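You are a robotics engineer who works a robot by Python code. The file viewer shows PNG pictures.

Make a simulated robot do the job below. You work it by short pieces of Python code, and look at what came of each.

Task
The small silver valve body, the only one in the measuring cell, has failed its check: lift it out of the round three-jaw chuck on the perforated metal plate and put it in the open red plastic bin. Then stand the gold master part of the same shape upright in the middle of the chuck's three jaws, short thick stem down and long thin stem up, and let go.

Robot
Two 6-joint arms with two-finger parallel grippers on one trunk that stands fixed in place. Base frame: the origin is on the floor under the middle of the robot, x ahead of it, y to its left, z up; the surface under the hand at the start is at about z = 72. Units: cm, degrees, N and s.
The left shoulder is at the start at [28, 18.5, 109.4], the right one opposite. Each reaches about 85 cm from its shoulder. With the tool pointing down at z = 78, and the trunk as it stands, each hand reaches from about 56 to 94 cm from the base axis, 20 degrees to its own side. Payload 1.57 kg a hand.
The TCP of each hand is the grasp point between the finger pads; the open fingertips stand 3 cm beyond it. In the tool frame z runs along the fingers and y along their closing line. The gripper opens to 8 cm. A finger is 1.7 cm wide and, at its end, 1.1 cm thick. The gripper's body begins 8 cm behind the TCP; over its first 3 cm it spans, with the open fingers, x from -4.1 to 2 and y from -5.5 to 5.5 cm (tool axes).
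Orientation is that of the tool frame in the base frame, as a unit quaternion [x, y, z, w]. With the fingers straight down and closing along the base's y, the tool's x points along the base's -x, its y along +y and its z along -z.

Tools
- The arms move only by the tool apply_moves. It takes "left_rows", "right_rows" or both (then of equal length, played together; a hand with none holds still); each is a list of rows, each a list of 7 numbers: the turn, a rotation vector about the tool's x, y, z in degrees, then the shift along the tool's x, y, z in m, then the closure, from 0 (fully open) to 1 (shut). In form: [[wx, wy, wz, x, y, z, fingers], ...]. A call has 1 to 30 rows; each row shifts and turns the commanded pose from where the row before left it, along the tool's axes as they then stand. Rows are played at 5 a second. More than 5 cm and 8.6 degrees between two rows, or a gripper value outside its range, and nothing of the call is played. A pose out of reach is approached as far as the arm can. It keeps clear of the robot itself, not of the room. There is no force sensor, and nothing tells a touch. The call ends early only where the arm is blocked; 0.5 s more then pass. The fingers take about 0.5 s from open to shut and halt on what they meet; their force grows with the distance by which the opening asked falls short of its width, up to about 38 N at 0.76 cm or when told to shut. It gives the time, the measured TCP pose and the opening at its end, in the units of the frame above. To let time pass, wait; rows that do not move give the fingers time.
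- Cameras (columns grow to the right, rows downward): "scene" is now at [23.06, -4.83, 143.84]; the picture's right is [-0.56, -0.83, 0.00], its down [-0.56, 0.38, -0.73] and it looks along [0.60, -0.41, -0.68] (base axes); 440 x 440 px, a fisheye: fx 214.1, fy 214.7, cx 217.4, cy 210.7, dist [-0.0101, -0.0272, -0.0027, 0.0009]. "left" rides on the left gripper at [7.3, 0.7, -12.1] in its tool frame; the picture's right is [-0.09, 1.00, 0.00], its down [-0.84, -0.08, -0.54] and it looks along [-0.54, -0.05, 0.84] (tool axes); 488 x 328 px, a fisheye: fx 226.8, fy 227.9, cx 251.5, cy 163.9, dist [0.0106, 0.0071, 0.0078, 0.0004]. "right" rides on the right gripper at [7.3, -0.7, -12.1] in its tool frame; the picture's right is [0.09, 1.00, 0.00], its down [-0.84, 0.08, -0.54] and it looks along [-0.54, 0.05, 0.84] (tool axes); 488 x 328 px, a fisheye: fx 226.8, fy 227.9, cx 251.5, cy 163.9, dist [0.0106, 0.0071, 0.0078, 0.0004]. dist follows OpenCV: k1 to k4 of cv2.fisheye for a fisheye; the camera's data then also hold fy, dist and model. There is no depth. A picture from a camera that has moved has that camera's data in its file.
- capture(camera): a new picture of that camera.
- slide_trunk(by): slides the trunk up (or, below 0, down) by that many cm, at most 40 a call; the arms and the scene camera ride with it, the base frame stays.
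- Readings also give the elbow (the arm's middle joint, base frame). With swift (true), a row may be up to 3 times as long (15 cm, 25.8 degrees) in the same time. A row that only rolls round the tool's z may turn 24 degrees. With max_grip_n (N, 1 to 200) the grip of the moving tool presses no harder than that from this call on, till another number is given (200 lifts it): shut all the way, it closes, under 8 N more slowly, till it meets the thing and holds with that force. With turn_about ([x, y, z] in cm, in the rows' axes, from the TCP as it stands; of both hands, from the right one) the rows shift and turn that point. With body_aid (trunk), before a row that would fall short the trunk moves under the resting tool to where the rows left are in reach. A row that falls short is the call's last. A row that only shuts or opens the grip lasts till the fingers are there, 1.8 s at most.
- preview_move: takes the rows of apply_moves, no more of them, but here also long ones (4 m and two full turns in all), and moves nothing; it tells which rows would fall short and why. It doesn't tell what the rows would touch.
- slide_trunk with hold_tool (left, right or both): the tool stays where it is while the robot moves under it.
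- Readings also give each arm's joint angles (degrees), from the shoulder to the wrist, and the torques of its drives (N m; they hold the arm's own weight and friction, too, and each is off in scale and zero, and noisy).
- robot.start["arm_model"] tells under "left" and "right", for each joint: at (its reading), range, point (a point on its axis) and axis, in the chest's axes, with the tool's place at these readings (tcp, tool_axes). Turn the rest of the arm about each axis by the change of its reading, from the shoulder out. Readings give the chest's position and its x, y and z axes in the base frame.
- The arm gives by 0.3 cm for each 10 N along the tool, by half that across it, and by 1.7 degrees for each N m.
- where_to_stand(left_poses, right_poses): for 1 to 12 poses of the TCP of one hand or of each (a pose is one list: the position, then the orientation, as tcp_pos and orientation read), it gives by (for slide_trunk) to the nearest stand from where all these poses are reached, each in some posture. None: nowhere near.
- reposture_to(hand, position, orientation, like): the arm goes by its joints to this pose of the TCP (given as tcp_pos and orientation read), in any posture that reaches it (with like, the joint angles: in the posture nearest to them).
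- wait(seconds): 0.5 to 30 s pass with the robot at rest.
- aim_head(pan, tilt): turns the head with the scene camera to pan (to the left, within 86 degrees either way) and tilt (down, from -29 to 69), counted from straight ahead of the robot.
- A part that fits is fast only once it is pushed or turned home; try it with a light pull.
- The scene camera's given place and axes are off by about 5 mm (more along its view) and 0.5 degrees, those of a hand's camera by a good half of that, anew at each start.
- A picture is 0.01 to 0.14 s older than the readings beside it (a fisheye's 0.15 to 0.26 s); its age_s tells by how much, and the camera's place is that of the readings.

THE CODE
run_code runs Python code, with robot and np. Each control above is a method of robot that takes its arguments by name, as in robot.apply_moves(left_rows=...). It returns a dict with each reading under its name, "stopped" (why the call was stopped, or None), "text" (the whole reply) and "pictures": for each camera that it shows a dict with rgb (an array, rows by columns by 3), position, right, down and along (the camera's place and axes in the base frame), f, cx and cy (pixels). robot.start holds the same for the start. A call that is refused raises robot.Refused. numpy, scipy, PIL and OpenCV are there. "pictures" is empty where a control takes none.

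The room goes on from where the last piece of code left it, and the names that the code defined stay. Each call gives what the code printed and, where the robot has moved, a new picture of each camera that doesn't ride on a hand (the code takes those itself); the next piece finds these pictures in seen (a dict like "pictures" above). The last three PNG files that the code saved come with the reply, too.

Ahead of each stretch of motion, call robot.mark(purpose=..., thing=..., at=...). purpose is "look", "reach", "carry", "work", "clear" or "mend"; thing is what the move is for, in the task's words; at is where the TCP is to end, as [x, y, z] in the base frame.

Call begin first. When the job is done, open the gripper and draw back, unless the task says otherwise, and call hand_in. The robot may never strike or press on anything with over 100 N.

Request:
begin()

```text
The code runs in /workdir/runs/start0.
time_s: 0.0
left_tcp_pos: [58.22, 17.69, 129.64]
left_orientation: [0.0, 1.0, 0.001, 0.001]
left_opening: 7.99
left_joint angles: [-1.4, -1.6, 0.0, 78.9, 0.0, 102.7, 1.4]
left_joint torques: [-0.31, -5.95, 0.17, -4.85, 0.03, -0.02, 0.04]
left_elbow: [30.67, 18.23, 142.46]
right_tcp_pos: [55.88, -22.71, 134.62]
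right_orientation: [-0.001, 1.0, 0.0, 0.0]
right_opening: 8.0
right_joint angles: [8.6, -1.2, 0.0, 68.0, 0.0, 113.3, -8.6]
right_joint torques: [0.08, -5.76, -0.21, -4.9, 0.02, 0.01, -0.16]
right_elbow: [30.83, -19.27, 142.13]
trunk travel left (down, up): [-68.9, 30.1]
chest position: [27.92, -0.02, 109.47]
chest axes: [[1.0, 0.0, -0.0001], [0.0, 1.0, 0.0], [0.0001, 0.0, 1.0]]
head pan, tilt: [-34.4, 43.0]
at 0 s; pictures: scene
```

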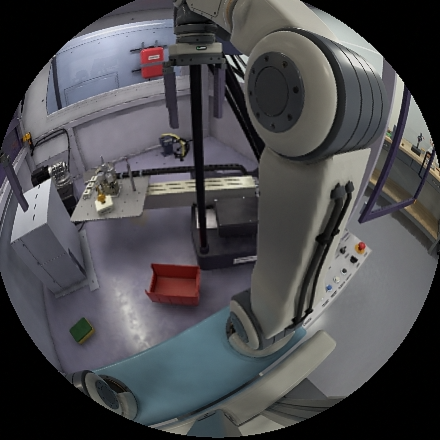

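```python
from PIL import Image
import cv2, json
def save(p,name,s=2,crop=None):
    im=Image.fromarray(p['rgb'])
    if crop: im=im.crop(crop)
    im=im.resize((int(im.width*s),int(im.height*s)),Image.LANCZOS); im.save(name)
print(robot.start.keys())
print(robot.start['arm_model'])
P={}
for c in ['scene','left','right']:
    r=robot.capture(camera=c)
    p=r['pictures'][c]; P[c]=p
    print({k:v for k,v in p.items() if k!='rgb'})
    save(p,c+'.png',2.5 if c=='scene' else 2)
print(r['text'])
```

```text
dict_keys(['stopped', 'text', 'time_s', 'left_tcp_pos', 'left_orientation', 'left_opening', 'left_joint angles', 'left_joint torques', 'left_elbow', 'right_tcp_pos', 'right_orientation', 'right_opening', 'right_joint angles', 'right_joint torques', 'right_elbow', 'trunk travel left (down, up)', 'chest position', 'chest axes', 'head pan, tilt', 'pictures', 'arm_model'])
{'left': {'at': [-1.39, -1.59, 0.0, 78.86, 0.0, 102.74, 1.38], 'range': [[-112.0, 112.0], [-18.0, 155.0], [0.0, 0.0], [2.0, 147.0], [-164.0, 164.0], [-115.0, 115.0], [-172.0, 172.0]], 'point': [[-0.01, 18.5, -9.99], [-0.01, 18.5, 0.01], [-0.28, 18.51, 9.87], [2.63, 18.44, 32.96], [10.94, 18.24, 38.47], [30.26, 17.77, 42.84], [30.26, 17.77, 35.84]], 'axis': [[-0.0001, 0.0, 1.0], [0.0242, 0.9997, 0.0], [0.0, 0.0, 0.0], [0.0242, 0.9997, 0.0], [-0.9751, 0.0236, -0.2204], [0.0242, 0.9997, 0.0], [0.0001, 0.0, 1.0]], 'slides': [False, False, False, False, False, False, False], 'tcp': [30.26, 17.77, 20.34], 'tool_axes': [[-1.0, 0.0, 0.0001], [0.0, 1.0, 0.0], [-0.0001, 0.0, -1.0]]}, 'right': {'at': [8.56, -1.21, 0.0, 67.96, -0.01, 113.25, -8.56], 'range': [[-112.0, 112.0], [-18.0, 155.0], [0.0, 0.0], [2.0, 147.0], [-164.0, 164.0], [-115.0, 115.0], [-172.0, 172.0]], 'point': [[-0.01, -18.5, -9.99], [-0.01, -18.5, 0.01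], [-0.21, -18.47, 9.87], [2.81, -18.92, 32.94], [9.9, -19.99, 39.88], [27.9, -22.7, 47.71], [27.9, -22.7, 40.71]], 'axis': [[0.0001, 0.0, -1.0], [0.1488, 0.9889, 0.0], [0.0, 0.0, 0.0], [0.1488, 0.9889, 0.0], [0.9085, -0.1367, 0.3949], [0.1489, 0.9889, -0.0001], [0.0001, -0.0001, -1.0]], 'slides': [False, False, False, False, False, False, False], 'tcp': [27.9, -22.7, 25.21], 'tool_axes': [[-1.0, 0.0001, -0.0001], [0.0001, 1.0, -0.0001], [0.0001, -0.0001, -1.0]]}}
{'position': array([ 23.06,  -4.83, 143.84]), 'right': array([-0.5643, -0.8255,  0.    ]), 'down': array([-0.5631,  0.3849, -0.7313]), 'along': array([ 0.6037, -0.4127, -0.6821]), 'f': 214.1, 'cx': 217.4, 'cy': 210.7, 'fy': 214.7, 'dist': array([-0.0101, -0.0272, -0.0027,  0.0009]), 'model': 'fisheye', 'age_s': 0.228}
{'position': array([ 50.81,  18.69, 141.83]), 'right': array([ 9.190e-02,  9.957e-01, -5.000e-04]), 'down': array([ 0.8369, -0.0771,  0.5418]), 'along': array([ 0.5395, -0.0502, -0.8405]), 'f': 226.8, 'cx': 251.5, 'cy': 163.9, 'fy': 227.9, 'dist': array([0.0106, 0.0071, 0.0078, 0.0004]), 'model': 'fisheye', 'age_s': 0.173}
{'position': array([ 48.74, -23.3 , 146.66]), 'right': array([-0.092 ,  0.9958,  0.001 ]), 'down': array([0.8375, 0.0769, 0.541 ]), 'along': array([ 0.5386,  0.0506, -0.8411]), 'f': 226.8, 'cx': 251.5, 'cy': 163.9, 'fy': 227.9, 'dist': array([0.0106, 0.0071, 0.0078, 0.0004]), 'model': 'fisheye', 'age_s': 0.212}
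taken
at 0 s; pictures: scene.png, left.png, right.png
```

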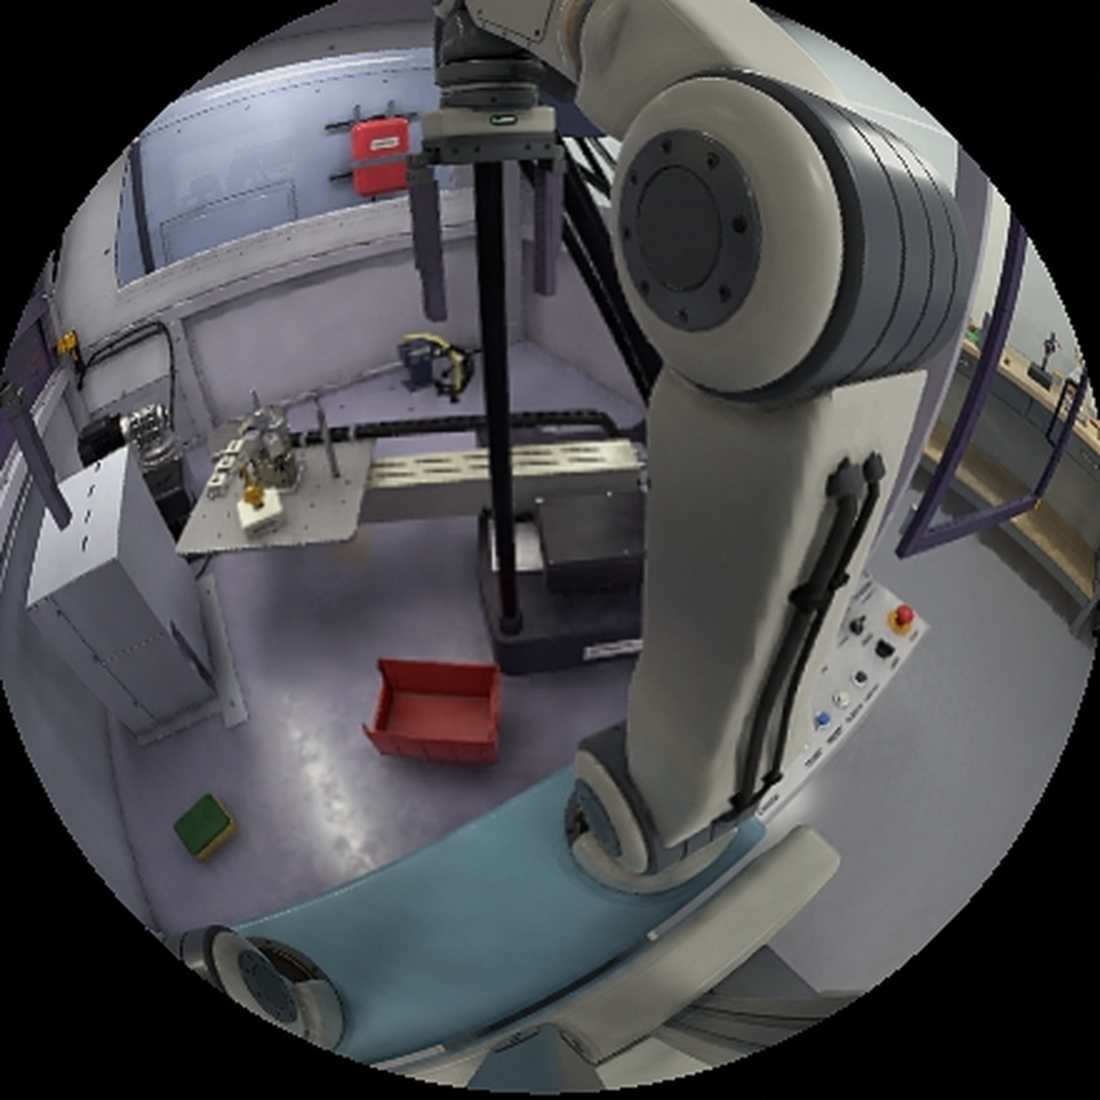

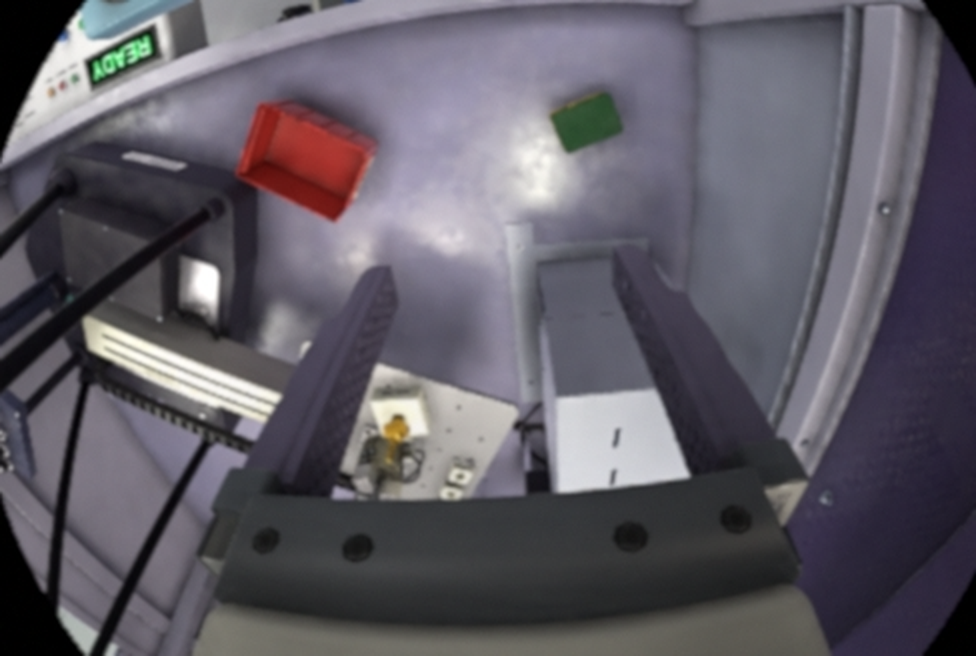

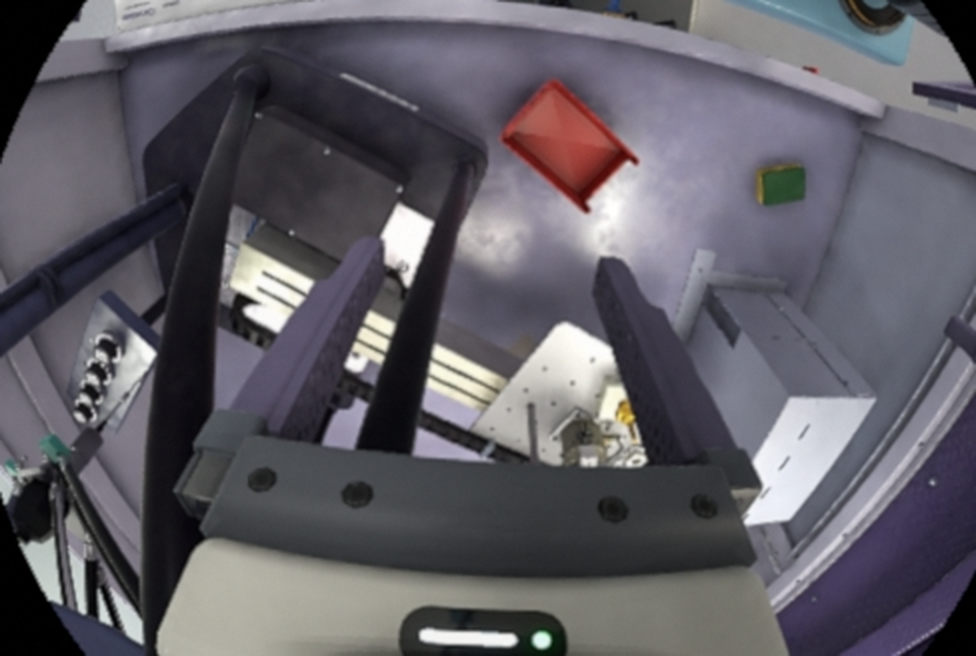

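```python
def ray(p,u,v):
    x=(u-p['cx'])/p['f']; y=(v-p['cy'])/p['fy']
    td=np.hypot(x,y); k=p['dist']; t=td
    for _ in range(20):
        t=td/(1+k[0]*t**2+k[1]*t**4+k[2]*t**6+k[3]*t**8)
    if td<1e-9: d=np.array([0,0,1.])
    else: d=np.array([np.sin(t)*x/td,np.sin(t)*y/td,np.cos(t)])
    w=d[0]*np.array(p['right'])+d[1]*np.array(p['down'])+d[2]*np.array(p['along'])
    return np.array(p['position'],float),w/np.linalg.norm(w)
def proj(p,X):
    X=np.atleast_2d(np.array(X,float))-np.array(p['position'])
    x=X@np.array(p['right']);y=X@np.array(p['down']);z=X@np.array(p['along'])
    r=np.hypot(x,y);t=np.arctan2(r,z);k=p['dist']
    td=t*(1+k[0]*t**2+k[1]*t**4+k[2]*t**6+k[3]*t**8)
    r=np.maximum(r,1e-9)
    return np.stack([p['cx']+p['f']*td*x/r,p['cy']+p['fy']*td*y/r],1)
def tri(obs):
    A=np.zeros((3,3));b=np.zeros(3)
    for p,u,v in obs:
        o,d=ray(p,u,v);M=np.eye(3)-np.outer(d,d);A+=M;b+=M@o
    X=np.linalg.solve(A,b)
    return X,[np.round(proj(p,X)[0]-[u,v],1) for p,u,v in obs]
def onz(p,u,v,z):
    o,d=ray(p,u,v);return o+d*(z-o[2])/d[2]
def zoom(p,name,box,s=8,pts=None,grid=10):
    from PIL import ImageDraw
    x0,y0,x1,y1=box
    im=Image.fromarray(p['rgb']).crop(box).resize(((x1-x0)*s,(y1-y0)*s),Image.BICUBIC)
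    d=ImageDraw.Draw(im)
    if grid:
        for x in range((x0//grid+1)*grid,x1,grid):
            X=(x-x0+.5)*s; d.line([X,0,X,8],fill=(255,255,0)); d.text((X+2,8),str(x),fill=(255,255,0))
        for y in range((y0//grid+1)*grid,y1,grid):
            Y=(y-y0+.5)*s; d.line([0,Y,8,Y],fill=(255,255,0)); d.text((10,Y-5),str(y),fill=(255,255,0))
    if pts is not None:
        for u,v in pts:
            X=(u-x0+.5)*s;Y=(v-y0+.5)*s; d.ellipse([X-2,Y-2,X+2,Y+2],fill=(255,0,0))
    im.save(name)
P0=P
print(tri([(P['scene'],254/2.5,497/2.5),(P['left'],397/2,428/2),(P['right'],627/2,412/2)]))
print(tri([(P['scene'],205/2.5,822/2.5),(P['left'],587/2,122/2),(P['right'],782/2,186/2)]))
zoom(P['scene'],'a.png',(60,140,170,240),9)
```

```text
(array([93.74819825, -0.19724201, 97.87249898]), [array([-0.1,  0.2]), array([-0.3, -1.1]), array([-0.1,  1.1])])
(array([60.42805812, 29.64995929, 73.44926542]), [array([-0.2,  1.8]), array([-2. ,  1.5]), array([0.5, 0.7])])
at 0 s; pictures: a.png
```

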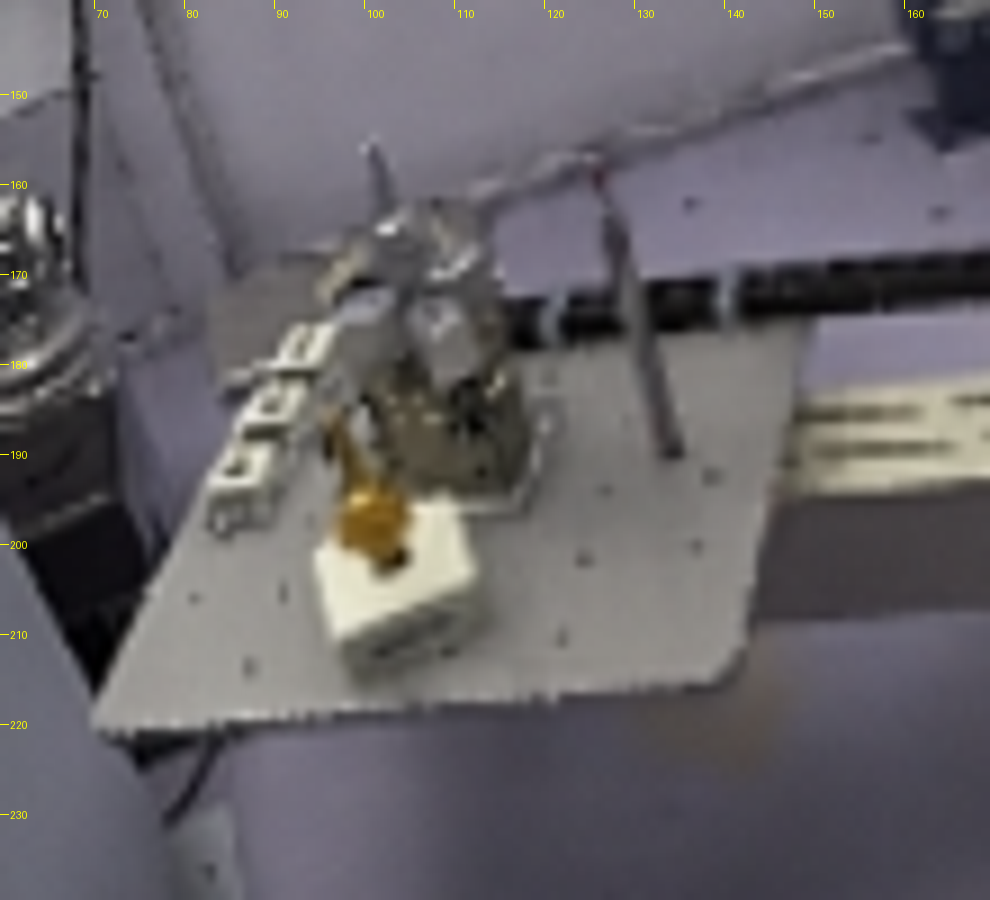

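```python
robot.mark(purpose="look",thing="chuck with the silver valve body",at=[58.22,17.69,129.64])
r=robot.aim_head(pan=0,tilt=35)
print(r['text'])
S1=robot.capture(camera='scene')['pictures']['scene']
print({k:v for k,v in S1.items() if k!='rgb'})
save(S1,'scene.png',2.5)
u,v=proj(S1,[97,0,98])[0];u=int(u);v=int(v)
zoom(S1,'a.png',(u-50,v-50,u+50,v+50),10)
```

```text
time_s: 1.4
left_tcp_pos: [58.22, 17.69, 129.64]
left_orientation: [0.0, 1.0, 0.001, 0.001]
left_opening: 7.99
left_joint angles: [-1.4, -1.6, 0.0, 78.9, 0.0, 102.7, 1.4]
left_joint torques: [-0.17, -5.8, 0.09, -4.85, 0.03, -0.01, 0.03]
left_elbow: [30.67, 18.23, 142.46]
right_tcp_pos: [55.88, -22.71, 134.62]
right_orientation: [-0.001, 1.0, 0.0, 0.0]
right_opening: 8.0
right_joint angles: [8.6, -1.2, 0.0, 68.0, 0.0, 113.3, -8.6]
right_joint torques: [0.02, -5.98, -0.26, -4.82, 0.05, 0.0, -0.16]
right_elbow: [30.83, -19.27, 142.13]
trunk travel left (down, up): [-68.9, 30.1]
chest position: [27.92, -0.02, 109.47]
chest axes: [[1.0, 0.0, -0.0001], [0.0, 1.0, 0.0], [0.0001, 0.0, 1.0]]
head pan, tilt: [0.0, 35.0]
{'position': array([ 25.11,   0.  , 145.09]), 'right': array([ 6.e-04, -1.e+00,  0.e+00]), 'down': array([-5.729e-01, -3.000e-04, -8.196e-01]), 'along': array([ 8.196e-01,  5.000e-04, -5.729e-01]), 'f': 214.1, 'cx': 217.4, 'cy': 210.7, 'fy': 214.7, 'dist': array([-0.0101, -0.0272, -0.0027,  0.0009]), 'model': 'fisheye', 'age_s': 0.231}
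at 1 s; pictures: scene, scene.png, a.png
```

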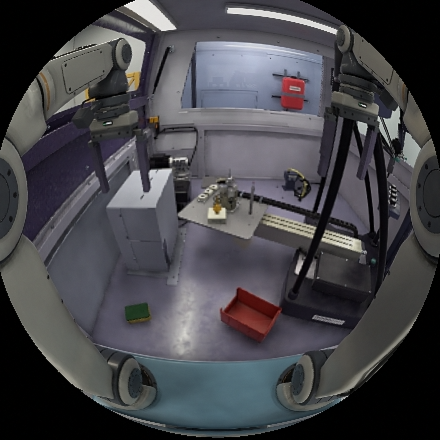

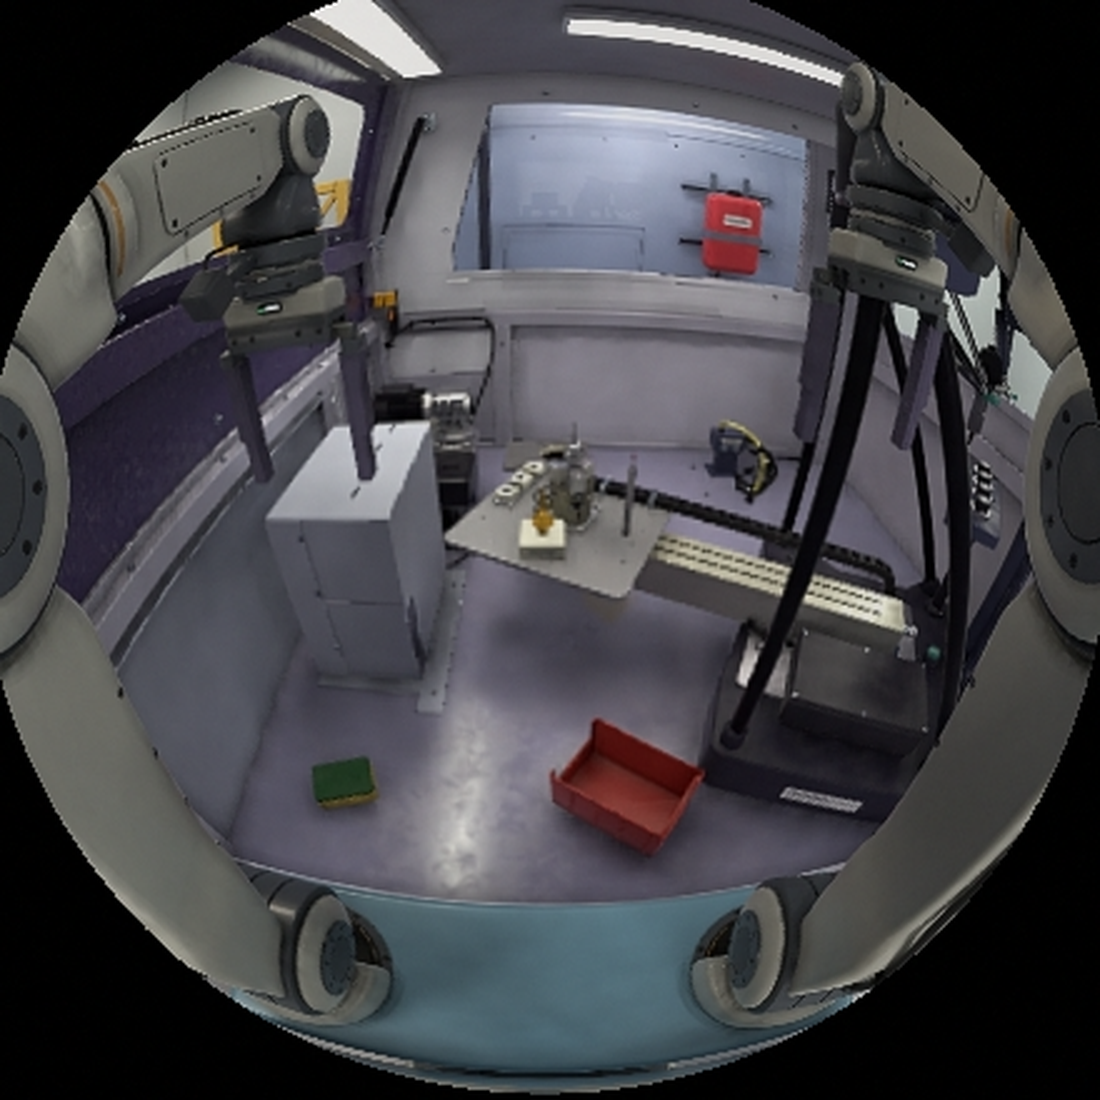

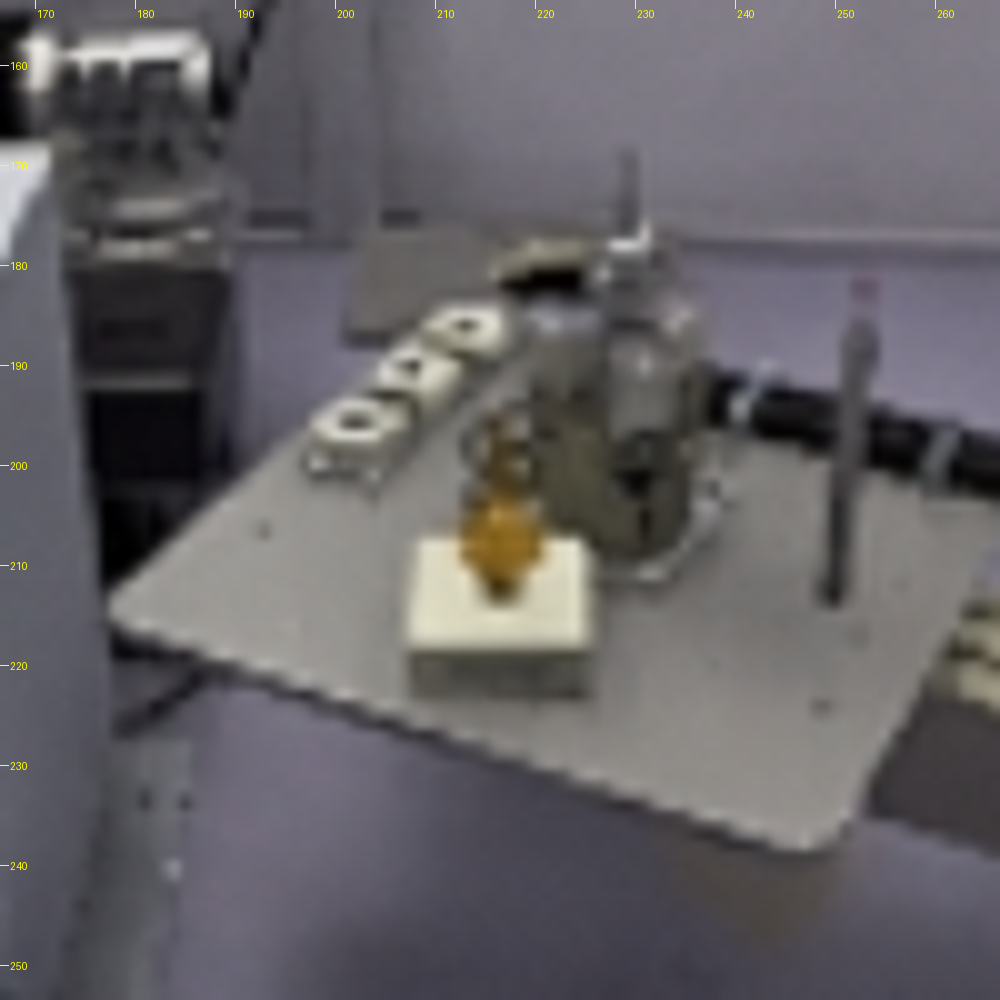

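```python
zoom(P0['left'],'a.png',(160,170,270,255),9)
zoom(P0['right'],'b.png',(230,150,340,240),9)
zoom(S1,'c.png',(205,270,300,355),10)
```

```text
at 1 s; pictures: a.png, b.png, c.png
```

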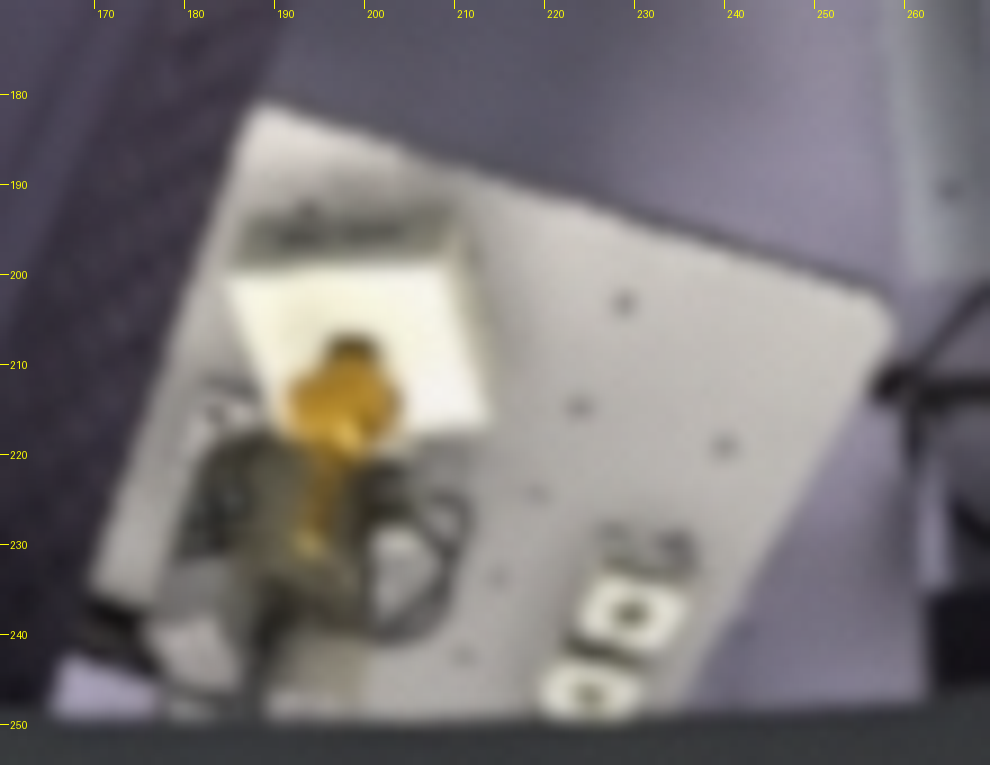

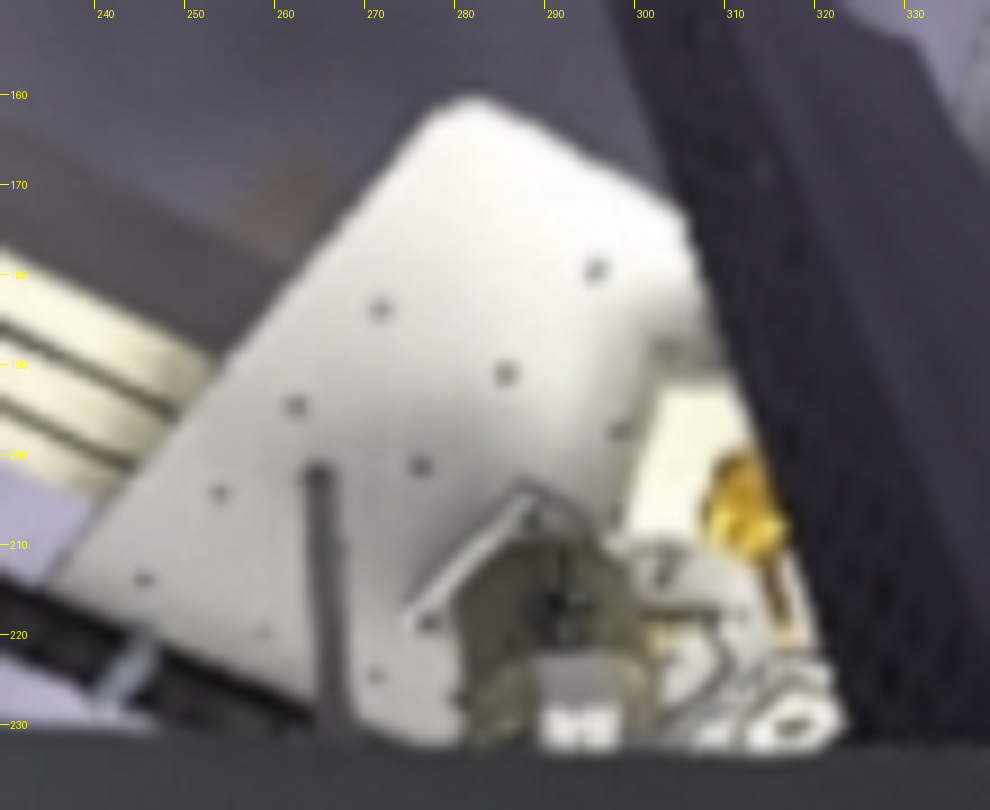

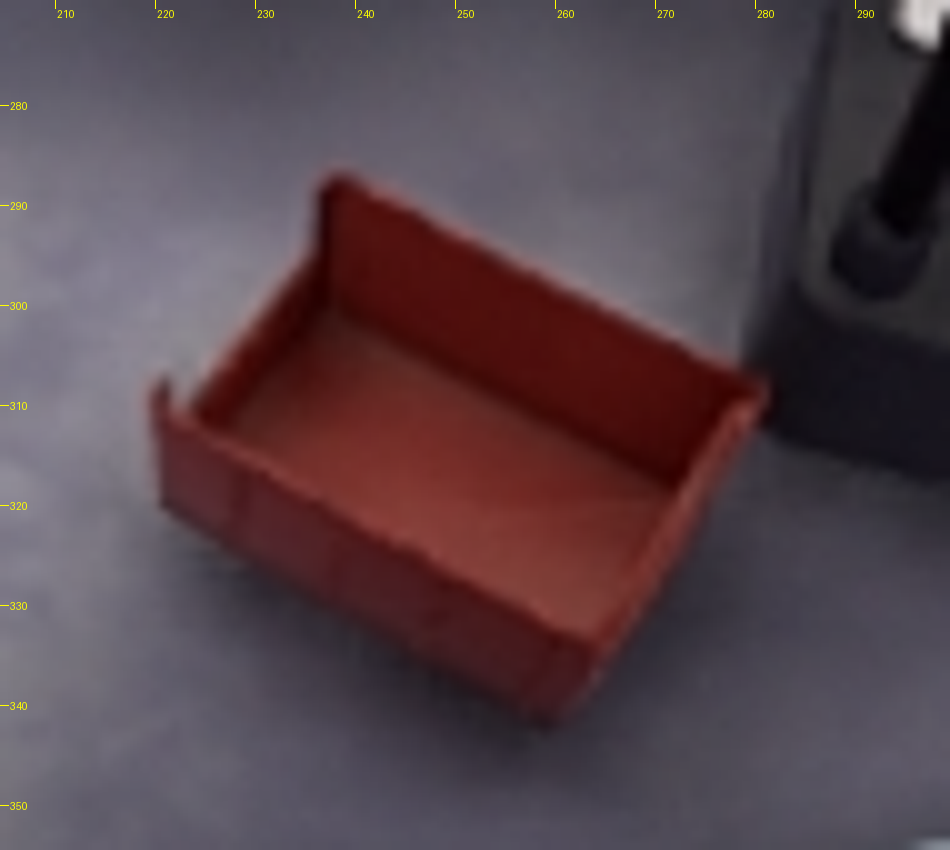

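```python
np.set_printoptions(precision=2,suppress=True)
S0=P0['scene'];L0=P0['left'];R0=P0['right']
print('gold body',tri([(S0,101,196.7),(S1,216.5,207.7),(L0,197.8,214.5),(R0,312,206)]))
print('gold tip',tri([(S0,96.5,186),(S1,216.5,195.5),(L0,194,230),(R0,317.5,220)]))
print('block FR',tri([(S0,112.5,203.5),(S1,225.7,218),(L0,184.5,200),(R0,303,192)]))
print('block FL',tri([(S0,97,210.5),(S1,207.2,218),(L0,209,198.5)]))
print('block BL',tri([(S0,94.5,202),(S1,208.5,207.3),(L0,214,217)]))
print('plate FR',tri([(S0,141,215),(S1,247.5,238.5),(L0,188,181),(R0,281,160.5)]))
print('plate FL',tri([(S0,69.5,220),(S1,177,214.5),(L0,259,203.5)]))
print('post base',tri([(S0,134,190),(S1,249.7,213.5),(R0,265,201.5)]))
print('post top',tri([(S0,126,158.5),(S1,253,182.5)]))
print('silver tip',tri([(S0,100.7,156),(S1,229.3,168.5)]))
print('silver body',tri([(S0,103,165),(S1,229.3,178)]))
print('near jaw top',tri([(S0,108.5,174.5),(S1,230.7,189.5),(R0,293.5,230)]))
zoom(P0['left'],'a.png',(110,35,200,120),10)
zoom(P0['right'],'b.png',(240,30,330,115),10)
zoom(S0,'c.png',(130,245,220,320),10)
```

```text
gold body (array([93.82, -0.23, 98.3 ]), [array([0.2, 1.3]), array([1.6, 0.4]), array([ 0.1, -0.3]), array([1.5, 2.3])])
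gold tip (array([ 93.59,  -0.1 , 103.99]), [array([-0.4,  0.4]), array([1.3, 0.3]), array([ 0.4, -1. ]), array([0.7, 1.5])])
block FR (array([90.22, -3.64, 96.02]), [array([0.2, 0.7]), array([1.4, 0.4]), array([ 0.2, -0.4]), array([1.3, 1.8])])
block FL (array([90.27,  3.43, 96.16]), [array([-1. ,  0.8]), array([1.3, 0. ]), array([0. , 0.4])])
block BL (array([97.62,  3.41, 95.79]), [array([-0.7, -0.6]), array([0.7, 0.6]), array([ 0.3, -0.3])])
plate FR (array([ 90.99, -10.42,  83.53]), [array([-4.7,  4.6]), array([-5.3,  2.4]), array([-12.9,  -4.1]), array([-3.3, 10. ])])
plate FL (array([95.7 , 16.53, 93.71]), [array([-0.6,  0.8]), array([0.5, 0.2]), array([-0.6,  1. ])])
post base (array([ 97.57, -14.02,  92.84]), [array([0.1, 0.8]), array([1.1, 0.3]), array([1.1, 1.5])])
post top (array([103.37, -14.87, 104.98]), [array([-0.2,  0.9]), array([ 0.5, -0.8])])
silver tip (array([116.26,  -5.44, 105.1 ]), [array([ 0. , -0.1]), array([-0. ,  0.1])])
silver body (array([110.1 ,  -5.2 , 103.23]), [array([ 0., -0.]), array([-0.,  0.])])
near jaw top (array([ 98.96,  -5.82, 103.37]), [array([-0.3,  0.9]), array([1.5, 0.7]), array([1.1, 1.8])])
at 1 s; pictures: a.png, b.png, c.png
```

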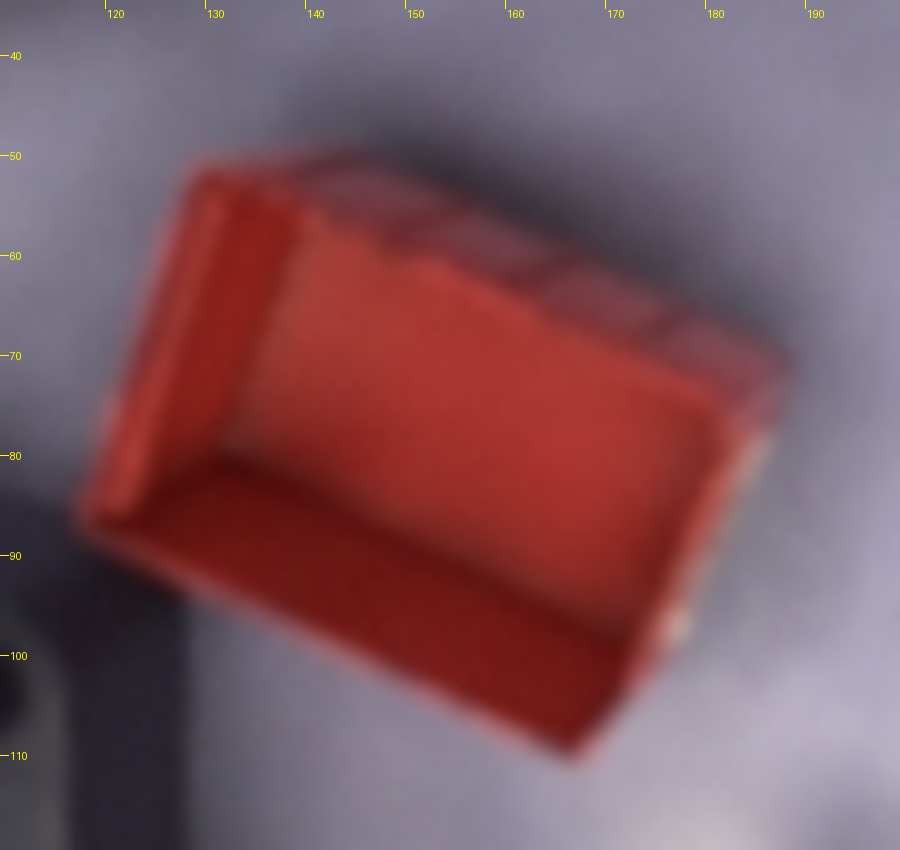

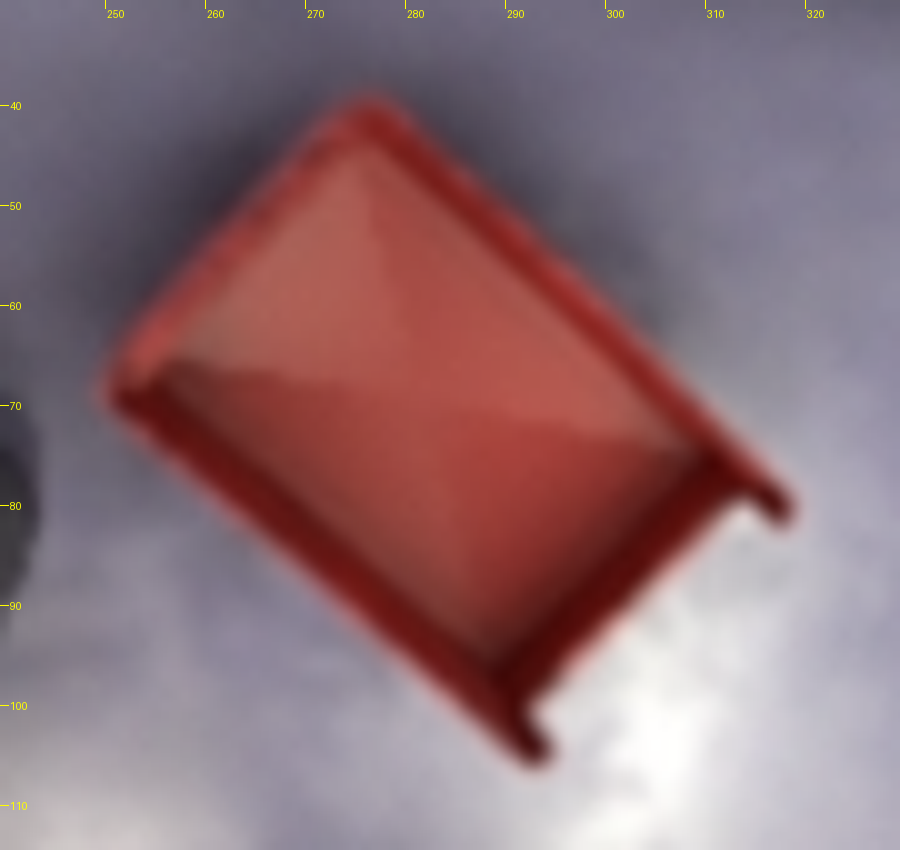

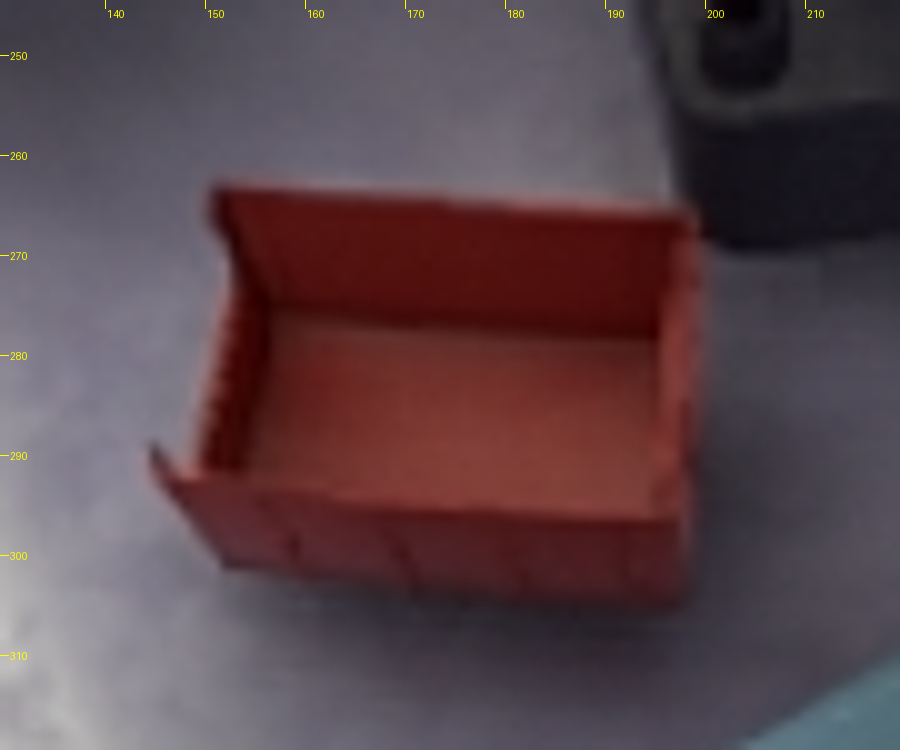

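```python
print('A',tri([(S0,198,296.5),(S1,263.5,334),(L0,129.5,51),(R0,276,39.5)]))
print('B',tri([(S0,198.5,265.5),(S1,281,308),(L0,117.5,87),(R0,250,69)]))
print('C',tri([(S0,150.5,263),(S1,237,287),(L0,167,110.5),(R0,293.5,106)]))
print('D',tri([(S0,145,290),(S1,219.7,308.5),(R0,318.5,80.5)]))
print('floor far-left',tri([(S0,156,275.5),(S1,238,300),(L0,172,99),(R0,288.5,94)]))
print('floor far-right',tri([(S0,195,278),(S1,273,318),(L0,132,80),(R0,256,65)]))
print('pole base',tri([(S0,204,248),(S1,292.5,293),(L0,108,104),(R0,234,80)]))
print('box top FR',tri([(S0,46,221),(S1,155,207),(L0,278,198),(R0,394,198.5)]))
print('box top FL',tri([(S0,11,242),(S1,106.5,207.5),(R0,437,200)]))
# silver part: intersect rays with jaw-based guess
for x in [100,101,102,103,104]:
    o,d=ray(S1,229.3,168.5); a=o+d*(x-o[0])/d[0]
    o,d=ray(S1,229.3,181); b=o+d*(x-o[0])/d[0]
    print(a,b,proj(S0,a),proj(S0,b))
save(S1,'scene.png',2.5)
```

```text
A (array([ 49.96, -15.54,  80.28]), [array([-0.5,  0.1]), array([3.5, 1.2]), array([1., 1.]), array([2.6, 0.8])])
B (array([ 59.22, -22.06,  81.17]), [array([0.9, 0.2]), array([1.7, 0.2]), array([0.7, 0.5]), array([2.2, 0.8])])
C (array([69.26, -7.79, 80.9 ]), [array([0.6, 0.8]), array([2.2, 0.2]), array([0.6, 0.3]), array([2.1, 1.4])])
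D (array([60.52, -1.45, 80.44]), [array([0.2, 1.1]), array([2.1, 0.5]), array([1.7, 2. ])])
floor far-left (array([67.71, -8.23, 74.04]), [array([2.1, 0.5]), array([1.3, 0.5]), array([0.3, 0.2]), array([2.9, 2.3])])
floor far-right (array([ 58.87, -20.22,  74.69]), [array([1.8, 0. ]), array([ 0.8, -0.1]), array([0.6, 0.1]), array([2.1, 1.1])])
pole base (array([ 63.  , -26.35,  83.49]), [array([-0.2,  0.9]), array([1.4, 1.5]), array([-1.2,  0.2]), array([1.7, 3.1])])
box top FR (array([ 83.6 ,  21.05, 105.46]), [array([-0.1,  1.9]), array([0.6, 0.7]), array([-1.5,  1.2]), array([1. , 1.8])])
box top FL (array([ 83.29,  39.72, 105.84]), [array([-0.5,  1. ]), array([ 1.2, -0. ]), array([0.3, 0.6])])
[100.    -4.48 112.26] [100.    -4.62 106.9 ] [[ 98.37 155.83]] [[102.49 167.79]]
[101.    -4.54 111.82] [101.    -4.68 106.39] [[ 98.54 155.83]] [[102.66 167.8 ]]
[102.    -4.6  111.38] [102.    -4.74 105.88] [[ 98.71 155.84]] [[102.83 167.8 ]]
[103.    -4.66 110.94] [103.    -4.8  105.37] [[ 98.88 155.84]] [[102.99 167.8 ]]
[104.    -4.72 110.5 ] [104.    -4.86 104.86] [[ 99.04 155.84]] [[103.14 167.81]]
at 1 s; pictures: scene.png
```

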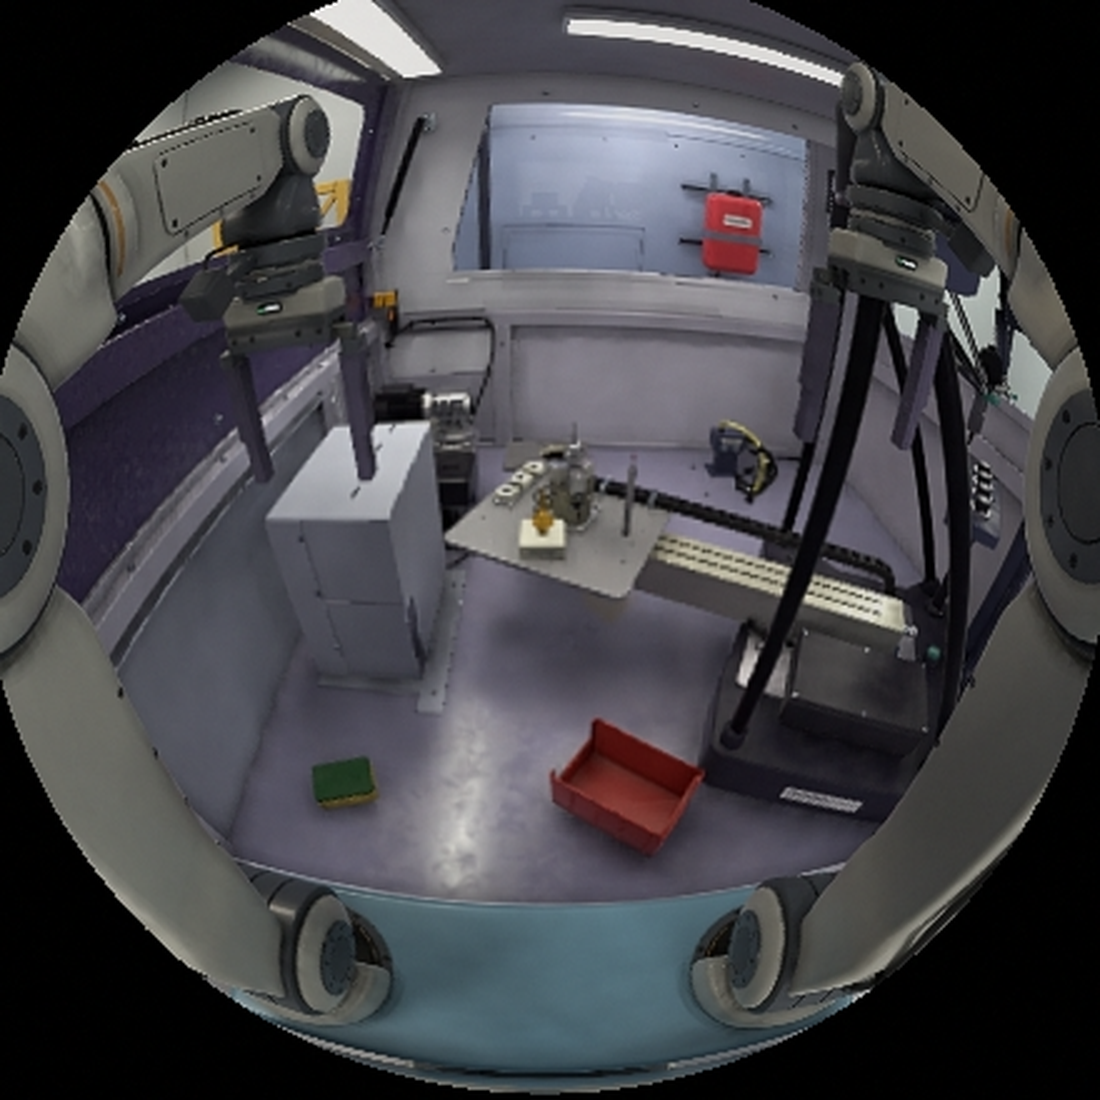

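```python
from scipy.spatial.transform import Rotation as Rot
Rl=Rot.from_quat(robot.start['left_orientation']).as_matrix(); tl=np.array(robot.start['left_tcp_pos'])
pts=[tl+Rl@np.array(q) for q in [[7.3,.7,-12.1],[0,0,0],[0,4,3],[0,-4,3],[2,5.5,-8],[2,-5.5,-8],[-4.1,-5.5,-8],[0,0,-22.5]]]
zoom(S1,'a.png',(40,25,170,205),6,pts=proj(S1,pts))
Rr=Rot.from_quat(robot.start['right_orientation']).as_matrix(); tr=np.array(robot.start['right_tcp_pos'])
pts=[tr+Rr@np.array(q) for q in [[7.3,-.7,-12.1],[0,0,0],[0,4,3],[0,-4,3],[2,5.5,-8],[2,-5.5,-8],[-4.1,5.5,-8],[0,0,-22.5]]]
zoom(S1,'b.png',(300,15,430,195),6,pts=proj(S1,pts))
zoom(S0,'c.png',(140,0,270,140),7,pts=proj(S0,pts))
```

```text
at 1 s; pictures: a.png, b.png, c.png
```

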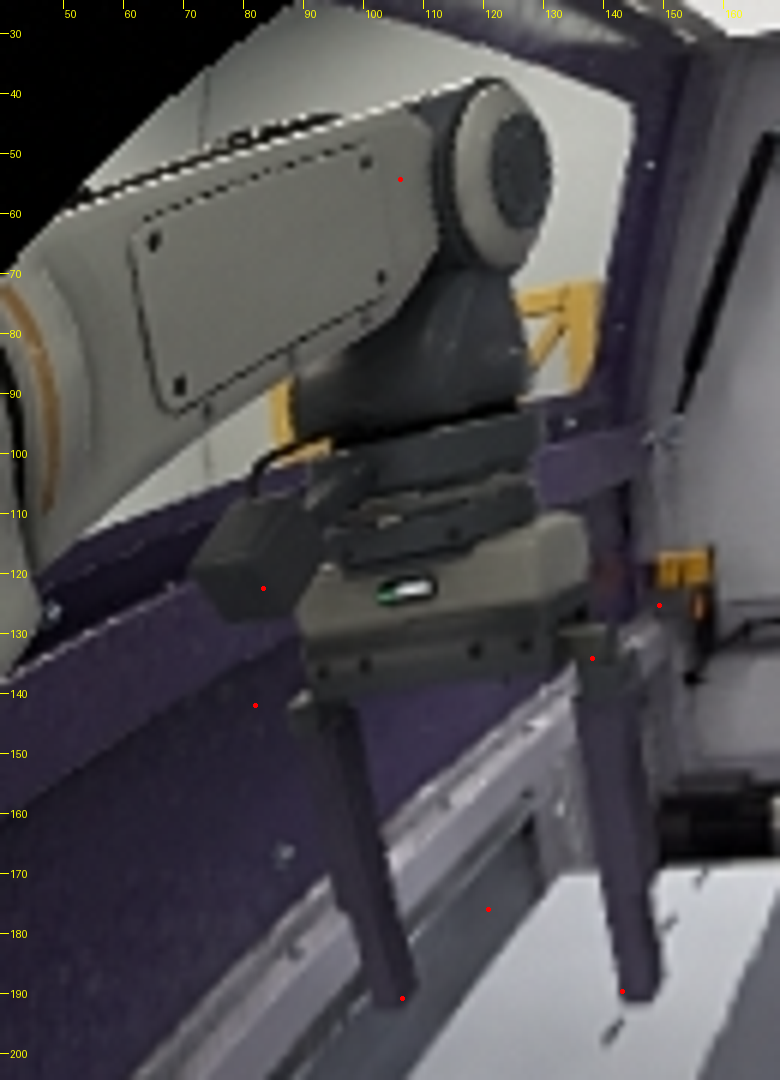

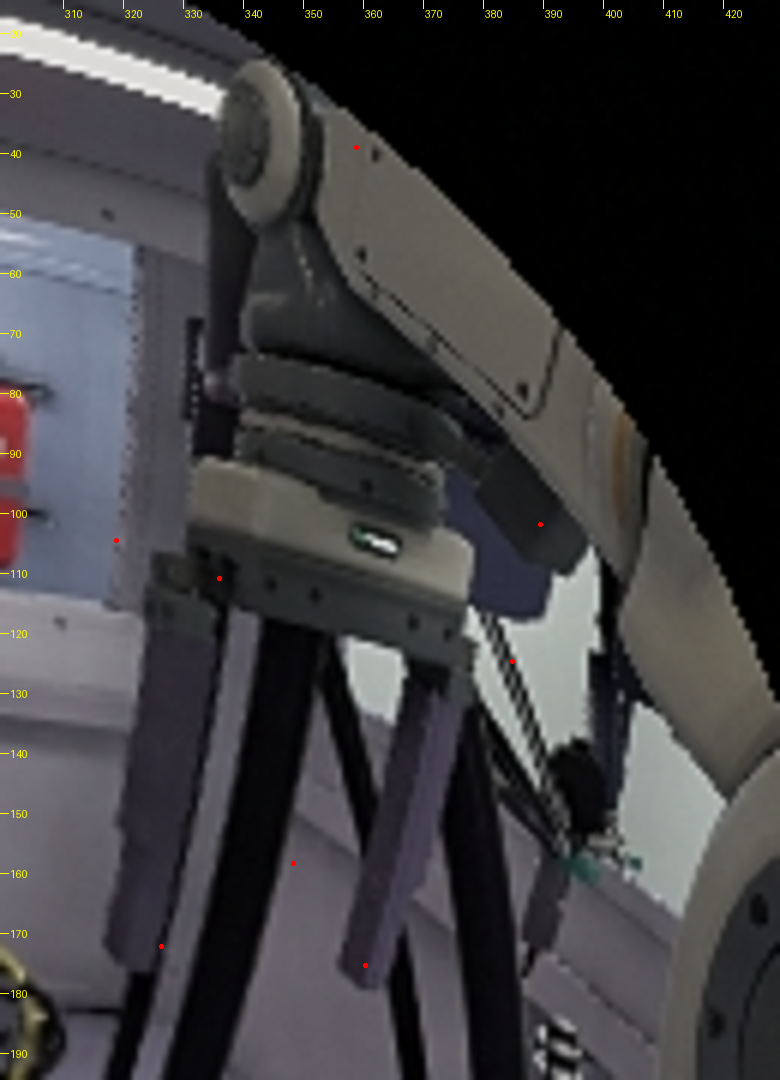

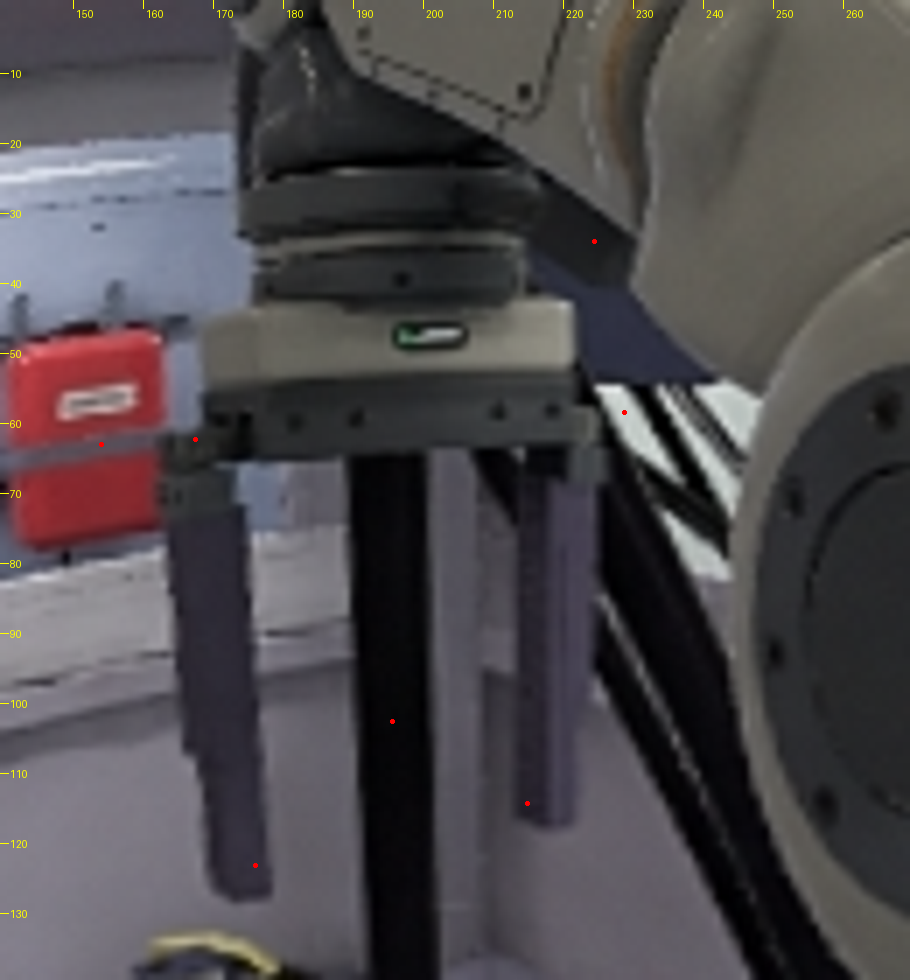

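```python
from scipy.spatial.transform import Slerp
from scipy.interpolate import PchipInterpolator
def ori(th,yaw):
    # th: lean of the fingers from straight down toward the heading; yaw: heading
    return Rot.from_euler('z',yaw,degrees=True)*Rot.from_euler('y',-th,degrees=True)*Rot.from_quat([0,1,0,0])
cmd={'s':np.array([58.22,17.69,129.64,0,0,0.]),'R':Rot.from_quat(robot.start['left_orientation'])}
def plan(wps,n=None,vmax=3.5,wmax=6.0):
    # wps: list of [x,y,z,th,yaw,closure]; smooth curve through them with soft start and stop
    W=np.vstack([cmd['s']]+[np.array(w,float) for w in wps])
    seg=np.maximum(np.linalg.norm(np.diff(W[:,:3],axis=0),axis=1)/vmax,np.linalg.norm(np.diff(W[:,3:5],axis=0),axis=1)/wmax)
    seg=np.maximum(seg,1e-3)
    s=np.r_[0,np.cumsum(seg)]
    f=PchipInterpolator(s,W,axis=0)
    if n is None: n=int(min(30,max(3,np.ceil(s[-1]*1.35)+1)))
    t=np.linspace(0,1,n+1)[1:]
    e=0.35*t+0.65*(3*t**2-2*t**3)
    Q=f(e*s[-1]); rows=[]; p=cmd['s'][:3].copy(); R=cmd['R']
    for q in Q:
        Rn=ori(q[3],q[4])
        w=(R.inv()*Rn).as_rotvec(degrees=True); d=R.inv().apply(q[:3]-p)/100
        rows.append([float(a) for a in (*w,*d,np.clip(q[5],0,1))]); p=q[:3]; R=Rn
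    return rows,Q
log=[]
def state(r):
    R=Rot.from_quat(r['left_orientation'])
    print('t',r['time_s'],'stopped',r['stopped'],'tcp',r['left_tcp_pos'],'err',np.array(r['left_tcp_pos'])-cmd['s'][:3],'rot err',(R*cmd['R'].inv()).as_rotvec(degrees=True),'open',r['left_opening'])
    print(' joints',r['left_joint angles'],'torq',r['left_joint torques'],'elbow',r['left_elbow'],'chest',r['chest position'])
def go(wps,n=None,vmax=3.5,wmax=6.0,**kw):
    rows,Q=plan(wps,n,vmax,wmax)
    r=robot.apply_moves(left_rows=rows,**kw)
    cmd['s']=Q[-1].copy(); cmd['R']=ori(Q[-1][3],Q[-1][4]); log.append(r); state(r)
    if r['stopped']: print(r['text'])
    return r
def pre(wps,n=None,vmax=3.5,wmax=6.0):
    rows,Q=plan(wps,n,vmax,wmax); a=np.array(rows)
    print(len(rows),'rows; max step',np.linalg.norm(a[:,3:6],axis=1).max()*100,np.linalg.norm(a[:,:3],axis=1).max())
    print(robot.preview_move(left_rows=rows)['text'])
def cap(c='left'):
    return robot.capture(camera=c)['pictures'][c]
print(ori(60,-17).as_matrix())
pre([[86,3,121,38,-15,.3]])
pre([[86,3,121,38,-15,.3],[97,-3.5,115,60,-17,.5],[101,-4.7,109.5,60,-17,.5],[101,-4.7,115,60,-17,.5]])
pre([[86,3,121,38,-15,.3],[70,-6,105,20,-30,.5],[60,-12,77,0,-40,.5]])
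```

```text
[[-0.48  0.29  0.83]
 [ 0.15  0.96 -0.25]
 [-0.87  0.   -0.5 ]]
14 rows; max step 3.069066197794642 3.84704311906013
every row is in reach
24 rows; max step 3.3226445716603297 6.538963977958789
every row is in reach
30 rows; max step 4.596585865178354 4.490315027124923
every row is in reach
at 1 s; pictures: scene
```

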